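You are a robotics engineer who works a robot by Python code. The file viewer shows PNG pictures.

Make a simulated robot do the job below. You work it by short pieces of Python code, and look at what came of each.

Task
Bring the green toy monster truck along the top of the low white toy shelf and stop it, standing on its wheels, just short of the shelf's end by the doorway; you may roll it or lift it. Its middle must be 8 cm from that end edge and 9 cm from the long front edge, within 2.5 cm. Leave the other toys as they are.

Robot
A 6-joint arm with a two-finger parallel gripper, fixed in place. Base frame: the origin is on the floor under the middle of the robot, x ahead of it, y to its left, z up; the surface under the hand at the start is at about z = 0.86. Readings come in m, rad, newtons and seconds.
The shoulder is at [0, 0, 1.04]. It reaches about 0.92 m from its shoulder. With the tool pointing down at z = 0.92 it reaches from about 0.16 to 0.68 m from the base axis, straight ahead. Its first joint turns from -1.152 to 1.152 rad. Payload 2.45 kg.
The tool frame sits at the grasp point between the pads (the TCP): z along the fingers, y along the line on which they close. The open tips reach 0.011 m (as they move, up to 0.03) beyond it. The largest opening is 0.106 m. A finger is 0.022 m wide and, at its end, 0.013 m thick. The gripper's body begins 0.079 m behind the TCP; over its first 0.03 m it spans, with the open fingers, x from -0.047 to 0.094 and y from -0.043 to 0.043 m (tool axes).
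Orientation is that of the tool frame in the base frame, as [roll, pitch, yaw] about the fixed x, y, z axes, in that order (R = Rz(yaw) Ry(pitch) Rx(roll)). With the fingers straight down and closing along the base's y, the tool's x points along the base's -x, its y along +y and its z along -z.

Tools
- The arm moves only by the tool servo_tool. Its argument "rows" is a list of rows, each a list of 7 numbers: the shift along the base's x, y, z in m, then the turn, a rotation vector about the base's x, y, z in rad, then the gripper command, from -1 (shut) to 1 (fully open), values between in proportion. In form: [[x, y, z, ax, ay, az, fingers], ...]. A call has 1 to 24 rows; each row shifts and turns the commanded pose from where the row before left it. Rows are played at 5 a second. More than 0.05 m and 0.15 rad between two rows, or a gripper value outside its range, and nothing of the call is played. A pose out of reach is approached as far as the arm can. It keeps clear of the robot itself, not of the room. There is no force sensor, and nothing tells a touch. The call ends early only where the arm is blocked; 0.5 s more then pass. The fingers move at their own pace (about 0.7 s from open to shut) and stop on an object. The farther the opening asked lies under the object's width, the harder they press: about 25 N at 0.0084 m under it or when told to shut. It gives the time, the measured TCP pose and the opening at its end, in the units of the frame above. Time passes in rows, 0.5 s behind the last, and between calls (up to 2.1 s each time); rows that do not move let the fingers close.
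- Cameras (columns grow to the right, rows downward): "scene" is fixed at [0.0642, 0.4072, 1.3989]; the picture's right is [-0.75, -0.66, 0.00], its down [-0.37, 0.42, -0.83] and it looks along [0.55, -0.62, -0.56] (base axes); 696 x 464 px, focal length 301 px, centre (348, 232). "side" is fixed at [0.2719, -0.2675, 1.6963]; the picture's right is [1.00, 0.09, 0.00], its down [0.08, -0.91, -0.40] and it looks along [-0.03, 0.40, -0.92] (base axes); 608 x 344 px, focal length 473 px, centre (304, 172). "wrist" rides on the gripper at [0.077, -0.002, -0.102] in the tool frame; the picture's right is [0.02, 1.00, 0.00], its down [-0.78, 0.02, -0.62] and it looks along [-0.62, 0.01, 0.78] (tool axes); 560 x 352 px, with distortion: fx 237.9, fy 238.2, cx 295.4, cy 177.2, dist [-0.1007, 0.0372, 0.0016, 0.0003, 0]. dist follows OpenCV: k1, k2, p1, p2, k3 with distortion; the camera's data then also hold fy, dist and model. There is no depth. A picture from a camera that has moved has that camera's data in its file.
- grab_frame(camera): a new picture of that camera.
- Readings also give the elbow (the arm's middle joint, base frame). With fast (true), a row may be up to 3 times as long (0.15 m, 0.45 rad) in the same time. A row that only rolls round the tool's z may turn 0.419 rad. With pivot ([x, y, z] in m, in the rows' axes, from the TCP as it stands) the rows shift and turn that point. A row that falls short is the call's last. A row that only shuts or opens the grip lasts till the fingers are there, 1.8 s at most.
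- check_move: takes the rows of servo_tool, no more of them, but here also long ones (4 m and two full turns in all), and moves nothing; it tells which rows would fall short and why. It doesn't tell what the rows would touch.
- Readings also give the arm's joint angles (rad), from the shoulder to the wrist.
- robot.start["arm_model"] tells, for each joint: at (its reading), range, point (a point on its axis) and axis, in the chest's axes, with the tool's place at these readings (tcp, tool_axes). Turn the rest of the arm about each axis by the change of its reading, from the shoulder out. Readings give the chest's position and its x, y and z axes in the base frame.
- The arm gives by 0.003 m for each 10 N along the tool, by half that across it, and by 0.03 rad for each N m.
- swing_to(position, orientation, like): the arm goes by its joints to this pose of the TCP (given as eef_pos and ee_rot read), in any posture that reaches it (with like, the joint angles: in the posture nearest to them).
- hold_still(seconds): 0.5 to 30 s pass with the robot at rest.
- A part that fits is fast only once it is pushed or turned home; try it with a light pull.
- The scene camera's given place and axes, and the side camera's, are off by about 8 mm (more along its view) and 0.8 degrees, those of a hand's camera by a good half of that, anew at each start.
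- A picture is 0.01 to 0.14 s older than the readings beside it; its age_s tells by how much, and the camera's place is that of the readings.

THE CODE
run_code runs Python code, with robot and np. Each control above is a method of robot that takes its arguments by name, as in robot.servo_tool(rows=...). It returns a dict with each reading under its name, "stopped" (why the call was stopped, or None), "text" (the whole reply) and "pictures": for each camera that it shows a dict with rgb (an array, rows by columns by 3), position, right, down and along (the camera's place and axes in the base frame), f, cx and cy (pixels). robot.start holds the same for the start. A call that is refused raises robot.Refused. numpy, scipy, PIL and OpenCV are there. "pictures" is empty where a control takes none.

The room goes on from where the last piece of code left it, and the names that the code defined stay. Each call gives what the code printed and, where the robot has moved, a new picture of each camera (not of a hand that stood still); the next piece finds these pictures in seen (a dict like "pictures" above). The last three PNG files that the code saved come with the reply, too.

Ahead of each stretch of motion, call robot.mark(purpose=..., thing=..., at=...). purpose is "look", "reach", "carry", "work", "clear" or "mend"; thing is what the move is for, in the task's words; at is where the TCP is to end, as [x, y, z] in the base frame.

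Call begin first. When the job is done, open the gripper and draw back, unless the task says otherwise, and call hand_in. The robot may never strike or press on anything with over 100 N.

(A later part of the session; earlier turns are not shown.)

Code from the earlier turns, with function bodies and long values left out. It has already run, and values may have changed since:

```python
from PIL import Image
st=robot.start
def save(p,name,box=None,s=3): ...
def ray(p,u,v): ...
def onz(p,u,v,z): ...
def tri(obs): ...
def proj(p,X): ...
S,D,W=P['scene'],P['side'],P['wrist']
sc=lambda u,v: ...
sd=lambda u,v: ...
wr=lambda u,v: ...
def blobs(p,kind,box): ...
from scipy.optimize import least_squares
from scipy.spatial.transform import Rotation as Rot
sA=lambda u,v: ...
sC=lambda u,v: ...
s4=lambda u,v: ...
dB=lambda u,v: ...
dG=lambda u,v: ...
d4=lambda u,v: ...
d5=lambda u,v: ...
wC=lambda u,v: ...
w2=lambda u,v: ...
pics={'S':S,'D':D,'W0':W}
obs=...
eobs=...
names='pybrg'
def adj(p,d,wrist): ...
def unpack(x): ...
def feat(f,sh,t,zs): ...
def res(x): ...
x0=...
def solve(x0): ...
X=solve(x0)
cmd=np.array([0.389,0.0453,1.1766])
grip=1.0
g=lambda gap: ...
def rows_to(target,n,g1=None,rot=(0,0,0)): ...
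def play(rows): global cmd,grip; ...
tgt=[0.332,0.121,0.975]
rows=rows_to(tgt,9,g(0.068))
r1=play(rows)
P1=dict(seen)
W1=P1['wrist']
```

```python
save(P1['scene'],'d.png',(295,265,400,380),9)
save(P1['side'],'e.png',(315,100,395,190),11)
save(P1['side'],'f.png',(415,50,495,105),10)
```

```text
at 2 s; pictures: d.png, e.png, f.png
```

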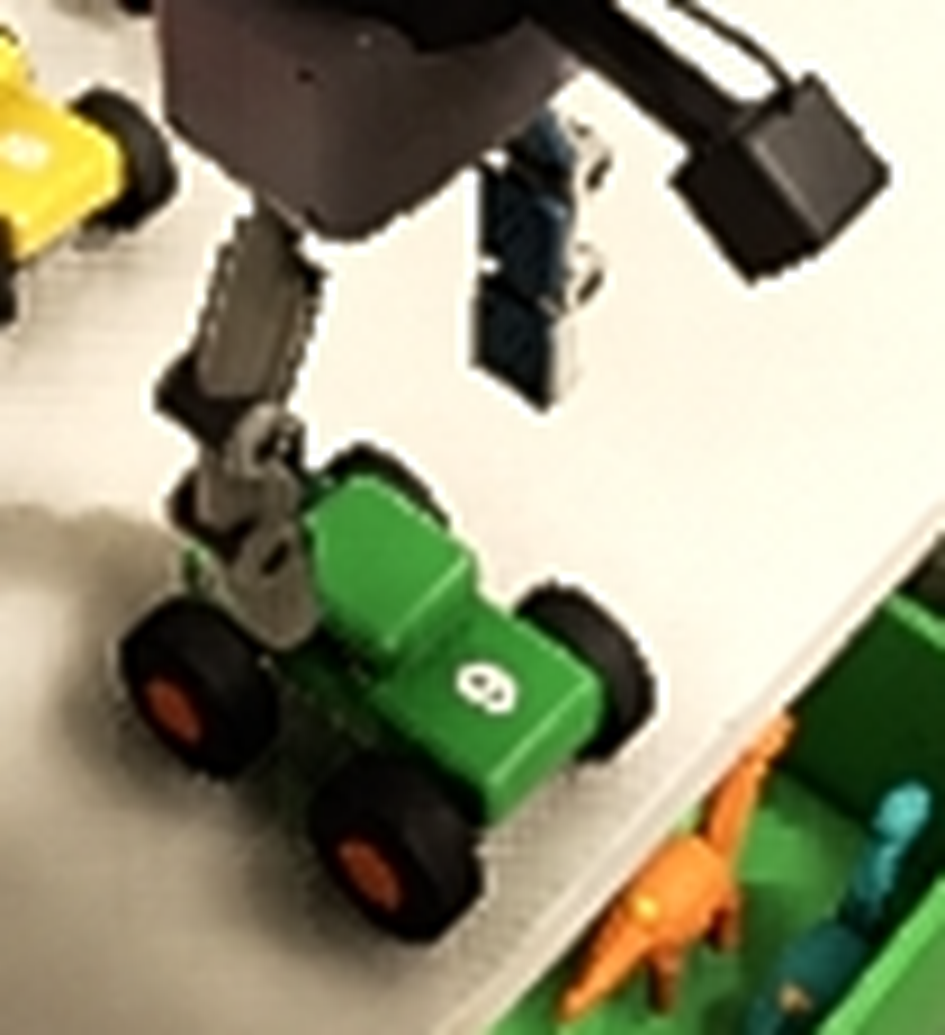

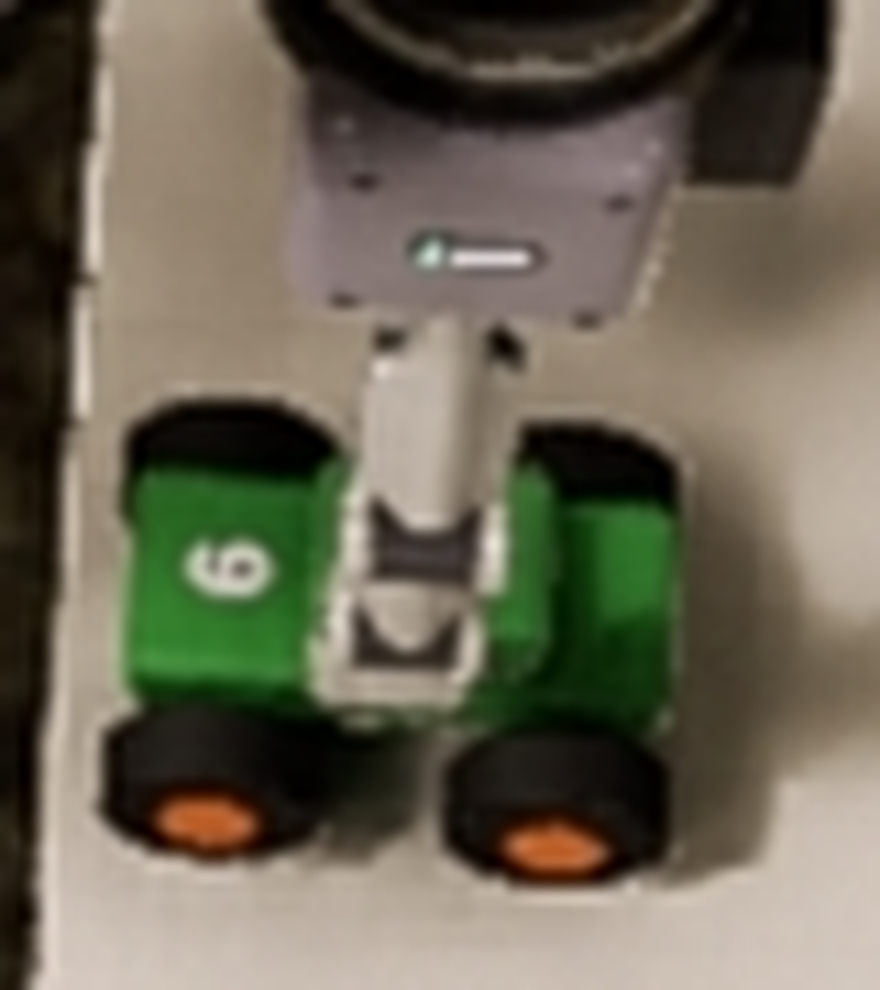

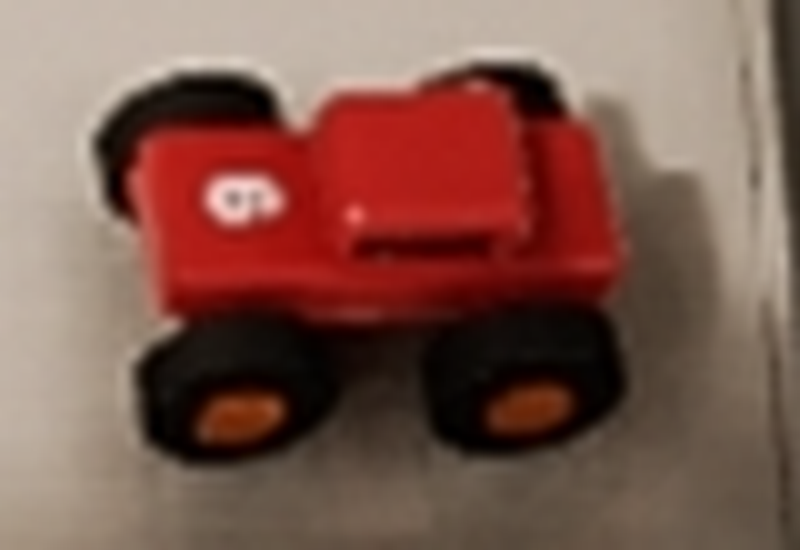

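```python
pics['W1']=W1
wA=lambda u,v:(190+u/6,20+v/6)
wB=lambda u,v:(110+u/4,200+v/4)
dF=lambda u,v:(415+u/10,50+v/10)
obs+=[('W1','g','N',wA(594,369)),('W1','g','C',wA(592,680)),('W1','y','N',wB(573,216)),('W1','b','N',wB(982,219)),('W1','r','N',wB(1374,214)),
('W1','p','R+',wB(358,250)),('W1','y','F+',wB(700,152)),('W1','b','F-',wB(855,162)),
('D','r','N',dF(244,200)),('D','r','F-',dF(240,418))]
eobs+=[('W1','front',w2(100,57)),('W1','front',w2(450,55)),('W1','front',w2(800,61)),('W1','front',w2(1080,71)),('W1','seam',w2(2,314)),('W1','seam',w2(212,541)),('W1','end',w2(0,344)),('W1','end',w2(190,538)),('W1','back',w2(250,543)),('W1','back',w2(610,552)),('W1','back',w2(1100,546))]
def toolT(r): return np.array(r['eef_pos']),Rot.from_euler('xyz',r['ee_rot']).as_matrix()
T0=toolT(st);T1=toolT(r1)
sD=lambda u,v:(295+u/9,265+v/9)
# pic, pose, (sx,sy), gap, which tip, uv
fobs=[('W0',T0,(1,-1),.1061,0,w2(365,292)),('W0',T0,(-1,-1),.1061,0,w2(385,355)),('W0',T0,(1,1),.1061,0,w2(787,296)),('W0',T0,(-1,1),.1061,0,w2(769,358)),
('W1',T1,(1,-1),.068,1,wA(217,670)),('W1',T1,(-1,-1),.068,1,wA(250,862)),('W1',T1,(1,1),.068,1,wA(970,680)),('W1',T1,(-1,1),.068,1,wA(940,872)),
('S',T1,(1,-1),.068,1,sD(545,410)),('S',T1,(-1,-1),.068,1,sD(474,360))]
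tobs=[(-1,wA(350,146)),(-1,wA(365,470)),(1,wA(395,595)),(1,wA(400,853)),(-1,wA(845,150)),(-1,wA(830,476)),(1,wA(800,597)),(1,wA(795,857))]
def res2(x):
    r=list(res(x[:-4]));r[-2]=0
    cams,shelf,sh,T=unpack(x[:-4]);t0,t1,hwf,dg=x[-4:]
    for k,(p,Rm),(sx,sy),gap,w,uv in fobs:
        Xp=p+Rm@np.array([sx*hwf,sy*(gap/2+dg),(t0,t1)[w]])
        r+=list((proj(cams[k],Xp)-uv)/0.8)
    t=T[-1];ax=np.array([-np.sin(t[2]),np.cos(t[2]),0])
    for s,uv in tobs:
        c=feat('F+' if s<0 else 'R+',sh,t,shelf[0]);o,d=ray(cams['W1'],*uv);n=np.cross(d,ax);n/=np.linalg.norm(n)
        r.append((abs((c-o)@n)-sh[2])/0.0004)
    r+=[(t0-0.011)/0.0015,(hwf-0.0105)/0.001,dg/0.001]
    return np.array(r)
o=least_squares(res2,np.r_[X,0.011,0.024,0.0105,0],loss='soft_l1',f_scale=2)
X2=o.x;sd_=np.sqrt(np.diag(np.linalg.pinv(o.jac.T@o.jac)))
print('rms',np.sqrt(np.mean(res2(X2)**2)));print('cams',X2[:18].reshape(3,6))
print('shelf zs,xf,ye,yaw,xb,ys',X2[18:24],sd_[18:24]);print('shape wb,hw,r,an,hn,ac,hc',X2[24:31],sd_[24:31]);print(X2[32:-4].reshape(-1,3),sd_[-7:-4]);print('tips',X2[-4:],sd_[-4:])
print(np.round(res2(X2),1))
cams=unpack(X2[:-4])[0];zs=X2[18]
for n,uv,h in [('body front L',(415,250),X2[28]-.003),('body front R',(770,255),X2[28]-.003),('cab L',(443,580),X2[30]-.003),('cab R',(738,580),X2[30]-.003),('cab front',(592,535),X2[30]),('cab rear',(592,825),X2[30]),('body rear',(595,902),X2[28]-.001),('body front',(595,185),X2[28]-.01)]:
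    print(n,onz(cams['W1'],*wA(*uv),zs+h))
```

```text
rms 0.635455615645171
cams [[-0.0001 -0.005   0.0085  0.0149  0.0066 -0.0062]
 [ 0.0049  0.0021 -0.0082 -0.0011  0.0049 -0.0006]
 [ 0.003  -0.0019  0.0108  0.0064  0.0004  0.0057]]
shelf zs,xf,ye,yaw,xb,ys [ 0.8606  0.2791 -0.2196  0.0024  0.635  -0.2019] [0.002  0.0013 0.0016 0.0029 0.0017 0.0015]
shape wb,hw,r,an,hn,ac,hc [ 0.0595  0.0369  0.0193 -0.0299  0.0432  0.003   0.0557] [0.0003 0.0003 0.0001 0.0004 0.0006 0.0009 0.002 ]
[[ 0.5373 -0.0473 -0.0296]
 [ 0.5371  0.0775  0.0201]
 [ 0.5367  0.2023  0.0751]
 [ 0.5365  0.327   0.1208]
 [ 0.3375  0.12    0.003 ]] [0.0011 0.0003 0.0051]
tips [0.0105 0.0267 0.0105 0.0009] [0.0014 0.0016 0.0002 0.0006]
[ 1.   0.7  0.4  1.  -0.3  0.8  1.1  0.8  0.   0.4  0.4  0.4  0.5  0.6
  0.2  0.  -0.7  0.1 -0.  -0.1  0.   0.  -0.3  0.1  0.1 -0.4 -0.2 -0.9
  0.1 -0.4  0.2  0.3 -0.1 -0.   0.   0.2  0.3 -0.3 -0.3 -0.   0.3  0.3
 -0.2  0.1  0.5  0.1  0.4  0.2 -0.3  0.3  0.2  0.1  0.4 -0.4  0.2  0.1
 -0.1  0.1 -0.6 -0.3  0.2  0.3 -0.4  0.2  0.6 -0.1 -0.5 -0.2  0.2  0.9
  0.2 -0.3 -0.9  0.5 -0.8  0.2 -0.6  0.4 -0.4 -0.1 -0.4  0.2  0.1 -0.4
  0.2  0.2  0.3  0.6  1.4  0.1 -0.  -0.1  0.   0.4 -0.1  0.3 -0.  -1.1
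 -0.2 -0.4 -0.1 -0.2  0.1  0.7  0.  -1.6 -1.5 -0.6  0.1 -0.1  0.2  0.
  0.5  1.   0.3 -1.1 -0.  -0.4  1.8 -0.1  0.   0.2  0.   0.1  1.8 -1.3
  1.8 -1.5  0.5 -0.1 -0.4 -0.  -1.   1.1  1.9  0.8 -0.8  1.   0.4 -1.
 -0.1  0.6 -0.1  1.  -0.6  2.3  1.3  0.1  1.1  0.  -0.   0.8 -1.1  0.6
  0.1  1.4 -0.3  0.2  1.  -0.8  0.9 -0.8 -0.4 -0.7  0.7 -1.2 -0.8 -0.4
  0.2 -0.7  0.3 -0.1 -0.1 -0.5 -0.3  0.1  0.4  0.1 -0.1 -0.3  0.   0.9]
body front L [0.2958 0.1003 0.9008]
body front R [0.2959 0.1391 0.9008]
cab L [0.3292 0.1027 0.9133]
cab R [0.3287 0.1366 0.9133]
cab front [0.3223 0.1199 0.9163]
cab rear [0.3607 0.1199 0.9163]
body rear [0.3829 0.1199 0.9028]
body front [0.2902 0.1198 0.8938]
at 2 s; pictures: none, as the robot has not moved
```

```python
tgt=[0.337,0.120,0.9218]
robot.mark(purpose='reach',thing='green toy monster truck',at=tgt)
rows=rows_to(tgt,5,g(0.058))
rows+=[[0,0,0,0,0,0,g(0.058)],[0,0,0,0,0,0,g(0.044)],[0,0,0,0,0,0,g(0.030)]]
r2=play(rows)
```

```text
clock: 4.9
eef_pos: [0.3367, 0.1195, 0.9216]
ee_rot: [-3.139, 0.001, 3.138]
finger_gap: 0.0401
joint angles: [-0.344, 0.161, 0.0, 2.342, -0.003, 1.569, 0.347]
elbow: [0.0478, 0.0187, 1.3492]
joints allow a turn about the tool's z of: [2.618, -3.316]
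chest position: [-0.0002, 0.0002, 1.0394]
chest axes: [[1.0, 0.0, 0.0], [0.0, 1.0, 0.0], [0.0, 0.0, 1.0]] None cmd [0.337  0.12   0.9218]
at 5 s; pictures: scene, wrist, side
```

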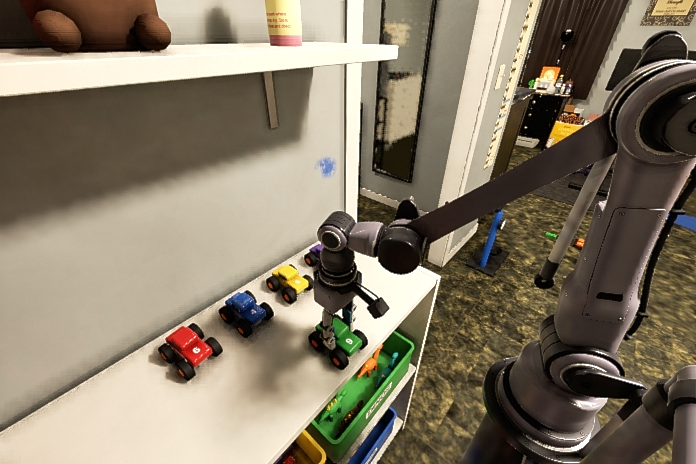

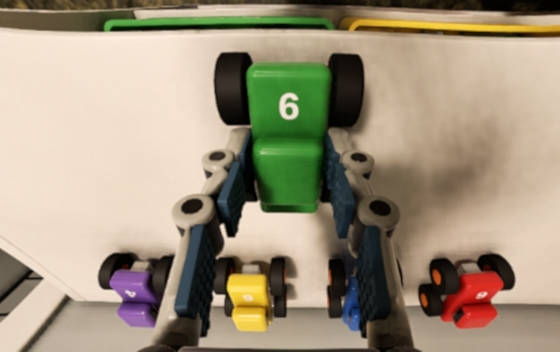

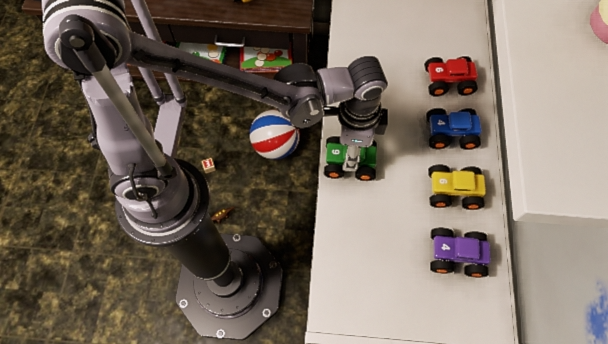

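```python
P2=dict(seen)
zs,xf,ye,yaw=X2[18:22];c,s=np.cos(yaw),np.sin(yaw)
a,b=xf+0.09,ye+0.08
goal=np.array([c*a-s*b,s*a+c*b]);print('goal',goal)
tgt=np.array([goal[0]-0.0005,goal[1],0.9220])
n=16;t=np.linspace(0,1,n+1)
sm=lambda u:(1-np.cos(np.pi*np.clip(u,0,1)))/2
h=sm((t-0.09)/0.76)
path=cmd[None]+(tgt-cmd)[None]*h[:,None]
path[:,2]+=0.032*(sm(t/0.25)-sm((t-0.66)/0.34))
rows=[[float(v) for v in d]+[0.,0.,0.,float(grip)] for d in np.diff(path,axis=0)]
print(path)
ck=robot.check_move(rows=rows)['text'];print(ck)
if 'every row is in reach' in ck:
    robot.mark(purpose='carry',thing='green toy monster truck',at=[float(v) for v in tgt])
    r3=play(rows)
```

```text
goal [ 0.3694 -0.1387]
[[ 0.337   0.12    0.9218]
 [ 0.337   0.12    0.9265]
 [ 0.3372  0.1186  0.9378]
 [ 0.3383  0.1096  0.9491]
 [ 0.3404  0.0927  0.9538]
 [ 0.3433  0.069   0.9538]
 [ 0.3468  0.0401  0.9539]
 [ 0.3508  0.008   0.9539]
 [ 0.3549 -0.0254  0.9539]
 [ 0.3589 -0.0576  0.9539]
 [ 0.3625 -0.0867  0.954 ]
 [ 0.3654 -0.1106  0.9535]
 [ 0.3676 -0.1278  0.9488]
 [ 0.3687 -0.1372  0.9406]
 [ 0.3689 -0.1387  0.9315]
 [ 0.3689 -0.1387  0.9246]
 [ 0.3689 -0.1387  0.922 ]]
every row is in reach
clock: 8.5
eef_pos: [0.3712, -0.1402, 0.9221]
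ee_rot: [3.142, 0.002, 3.141]
finger_gap: 0.0401
joint angles: [0.36, 0.265, 0.0, 2.306, 0.0, 1.569, -0.358]
elbow: [0.0761, -0.0286, 1.342]
joints allow a turn about the tool's z of: [3.316, -2.618]
chest position: [-0.0002, 0.0002, 1.0394]
chest axes: [[1.0, 0.0, 0.0], [0.0, 1.0, 0.0], [0.0, 0.0, 1.0]] None cmd [ 0.3689 -0.1387  0.922 ]
at 9 s; pictures: scene, wrist, side
```

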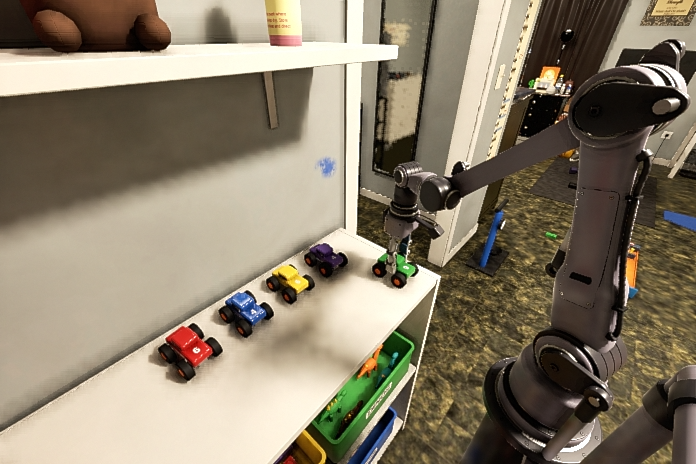

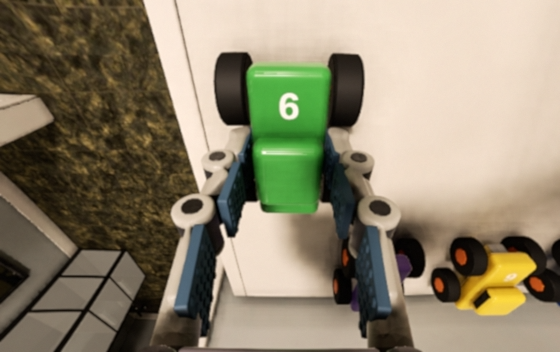

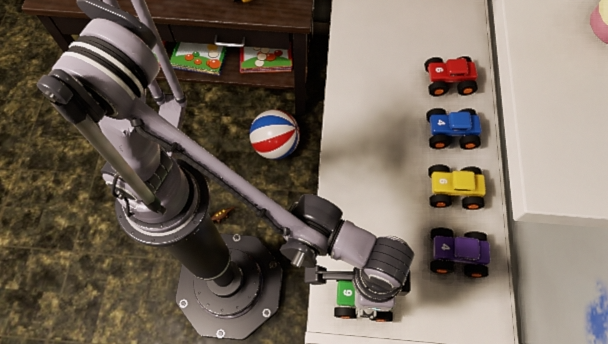

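```python
P3=dict(seen)
Wc=adj(P3['wrist'],X2[12:18],True)
print('number',onz(Wc,289,106,zs+X2[28]))
im=np.asarray(P3['wrist']['rgb']).astype(float).mean(2)
for v in (5,30,60,90,120,145):
    row=im[v,120:215];u=120+np.argmax(np.diff(row))+1
    print(v,u,onz(Wc,u,v+.5,zs))
save(P3['scene'],'a.png',(350,225,450,305),9)
save(P3['side'],'b.png',(295,260,425,344),8)
```

```text
number [ 0.3422 -0.139   0.9038]
5 145 [ 0.3012 -0.2186  0.8606]
30 152 [ 0.3132 -0.2187  0.8606]
60 161 [ 0.3295 -0.2184  0.8606]
90 169 [ 0.3481 -0.2187  0.8606]
120 178 [ 0.3696 -0.2184  0.8606]
145 185 [ 0.39   -0.2187  0.8606]
at 9 s; pictures: a.png, b.png
```

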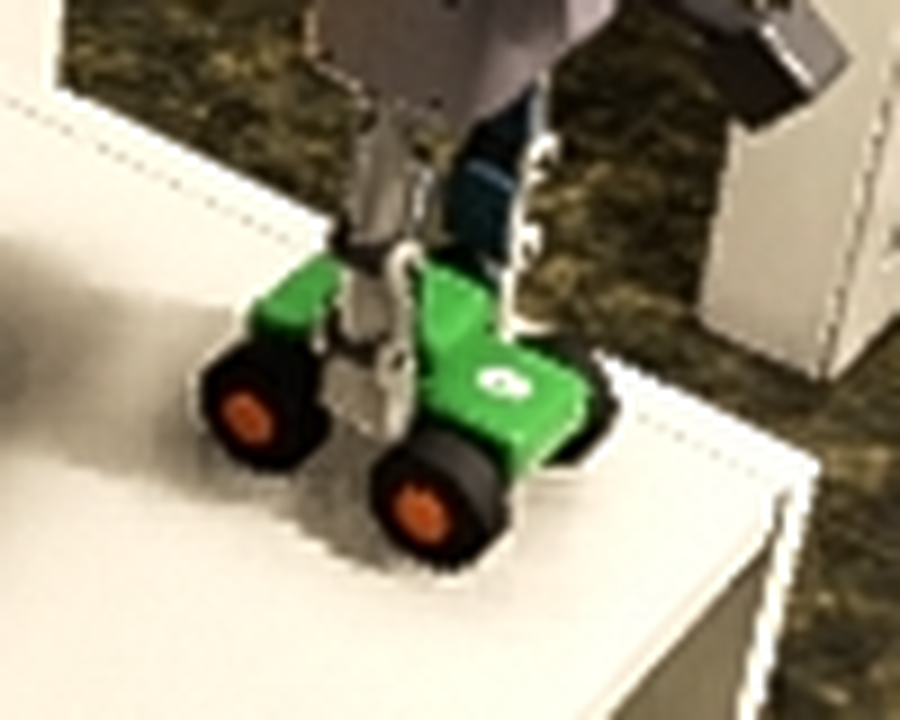

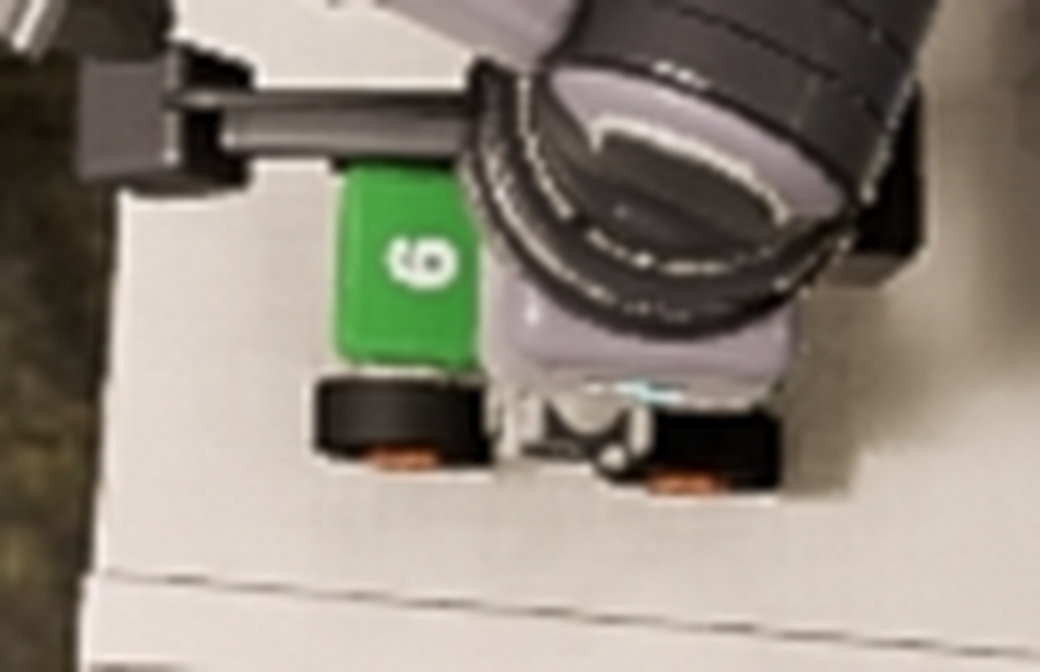

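```python
tgt=[float(cmd[0]),float(cmd[1]),1.07]
robot.mark(purpose='clear',thing='green toy monster truck',at=tgt)
rows=[[0,0,0,0,0,0,g(0.050)],[0,0,0,0,0,0,g(0.064)]]
grip=g(0.064)
rows+=rows_to(tgt,7,1.0)
rows[-1][6]=1.0
r4=play(rows)
```

```text
clock: 11.1
eef_pos: [0.3697, -0.1391, 1.0704]
ee_rot: [3.142, 0.0, 3.141]
finger_gap: 0.106
joint angles: [0.358, 0.04, 0.0, 1.765, 0.0, 1.571, -0.356]
elbow: [0.0122, -0.0028, 1.3521]
joints allow a turn about the tool's z of: [3.316, -2.618]
chest position: [-0.0002, 0.0002, 1.0394]
chest axes: [[1.0, 0.0, 0.0], [0.0, 1.0, 0.0], [0.0, 0.0, 1.0]] None cmd [ 0.3689 -0.1387  1.07  ]
at 11 s; pictures: scene, wrist, side
```

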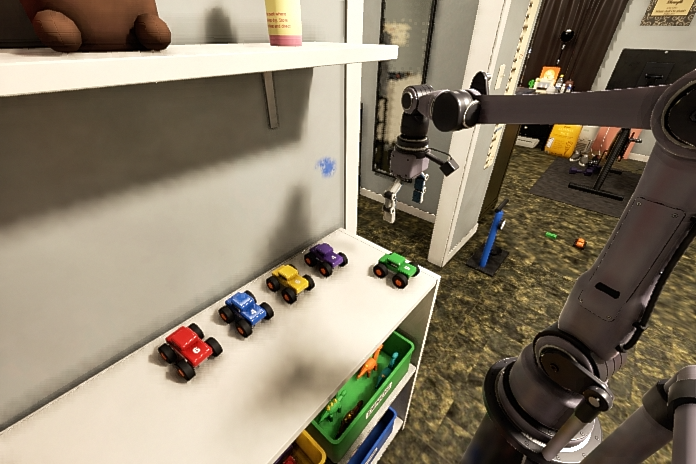

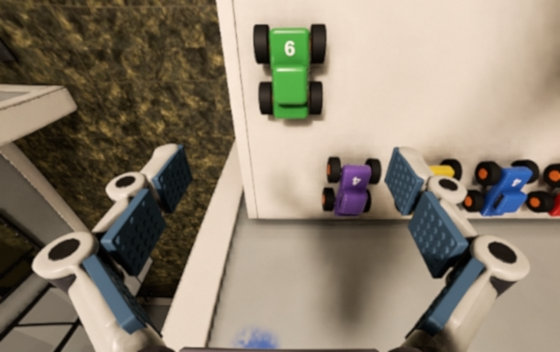

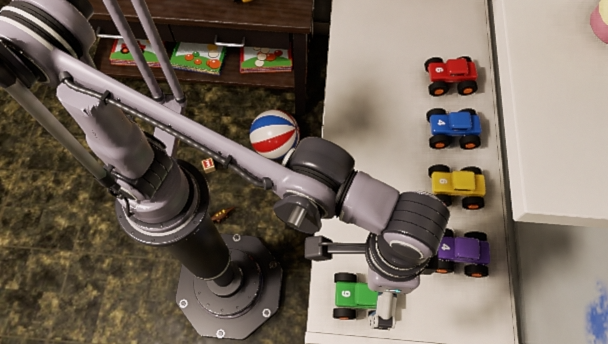

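```python
P4=dict(seen)
def numpos(p,X0,d,half=7):
    q=adj(p,d,False);u,v=proj(q,X0);u,v=int(u),int(v)
    im=np.asarray(p['rgb']).astype(float)[v-half:v+half+1,u-half:u+half+1]
    w=np.clip(im[...,2]-110,0,None);ys,xs=np.mgrid[v-half:v+half+1,u-half:u+half+1]
    return onz(q,(w*xs).sum()/w.sum()+.5,(w*ys).sum()/w.sum()+.5,zs+X2[28])
N0=[0.342,-0.139,zs+X2[28]]
for lab,Q in (('after release',P4),('fresh',{c:robot.grab_frame(camera=c)['pictures'][c] for c in ('wrist','side','scene')})):
    for cn,d,hf in (('wrist',X2[12:18],10),('side',X2[6:12],5)):
        m=numpos(Q[cn],N0,d,hf);mid=m[:2]-[X2[27],0]
        print(lab,cn,mid,'from front',round(c*mid[0]+s*mid[1]-xf,4),'from end',round(-s*mid[0]+c*mid[1]-ye,4))
A=np.hstack([S['rgb'][220:400,150:450],Q['scene']['rgb'][220:400,150:450]])
Image.fromarray(A.astype(np.uint8)).resize((1500,450),Image.LANCZOS).save('a.png')
```

```text
after release wrist [ 0.3692 -0.1417] from front 0.0898 from end 0.077
after release side [ 0.3696 -0.1401] from front 0.0902 from end 0.0786
fresh wrist [ 0.3692 -0.1418] from front 0.0898 from end 0.077
fresh side [ 0.3696 -0.1401] from front 0.0902 from end 0.0786
at 11 s; pictures: a.png
```

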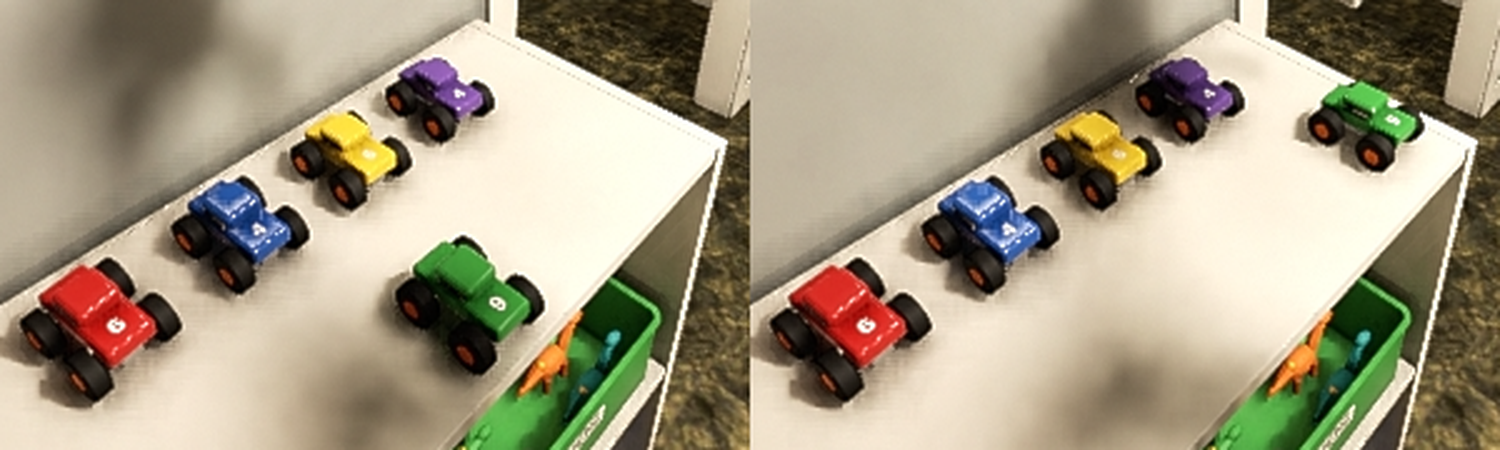

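```python
robot.hold_still(seconds=2)
for cn,d,hf in (('wrist',X2[12:18],10),('side',X2[6:12],5)):
    m=numpos(robot.grab_frame(camera=cn)['pictures'][cn],N0,d,hf);mid=m[:2]-[X2[27],0]
    print(cn,mid,'from front',round(c*mid[0]+s*mid[1]-xf,4),'from end',round(-s*mid[0]+c*mid[1]-ye,4))
```

```text
wrist [ 0.3695 -0.1412] from front 0.0901 from end 0.0775
side [ 0.3696 -0.1401] from front 0.0902 from end 0.0786
at 13 s; pictures: scene, wrist, side
```

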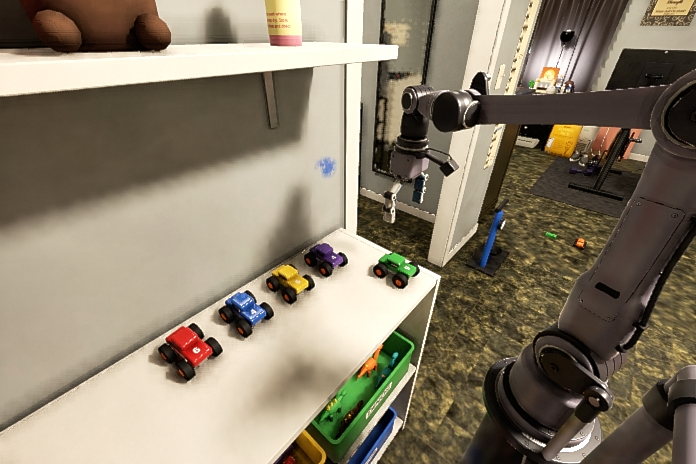

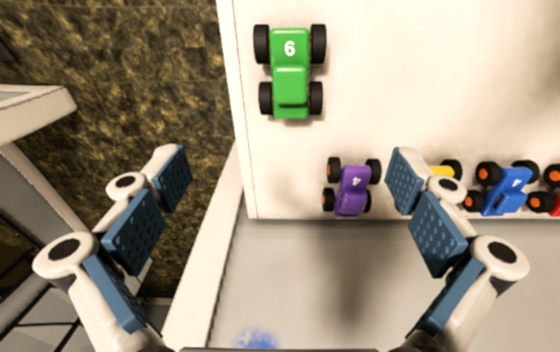

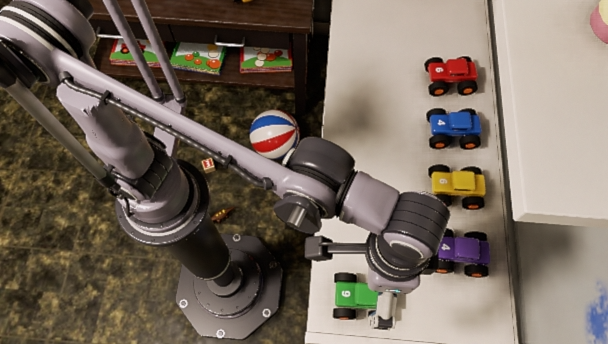

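Request:
hand_in()

```text
Handed in.
```

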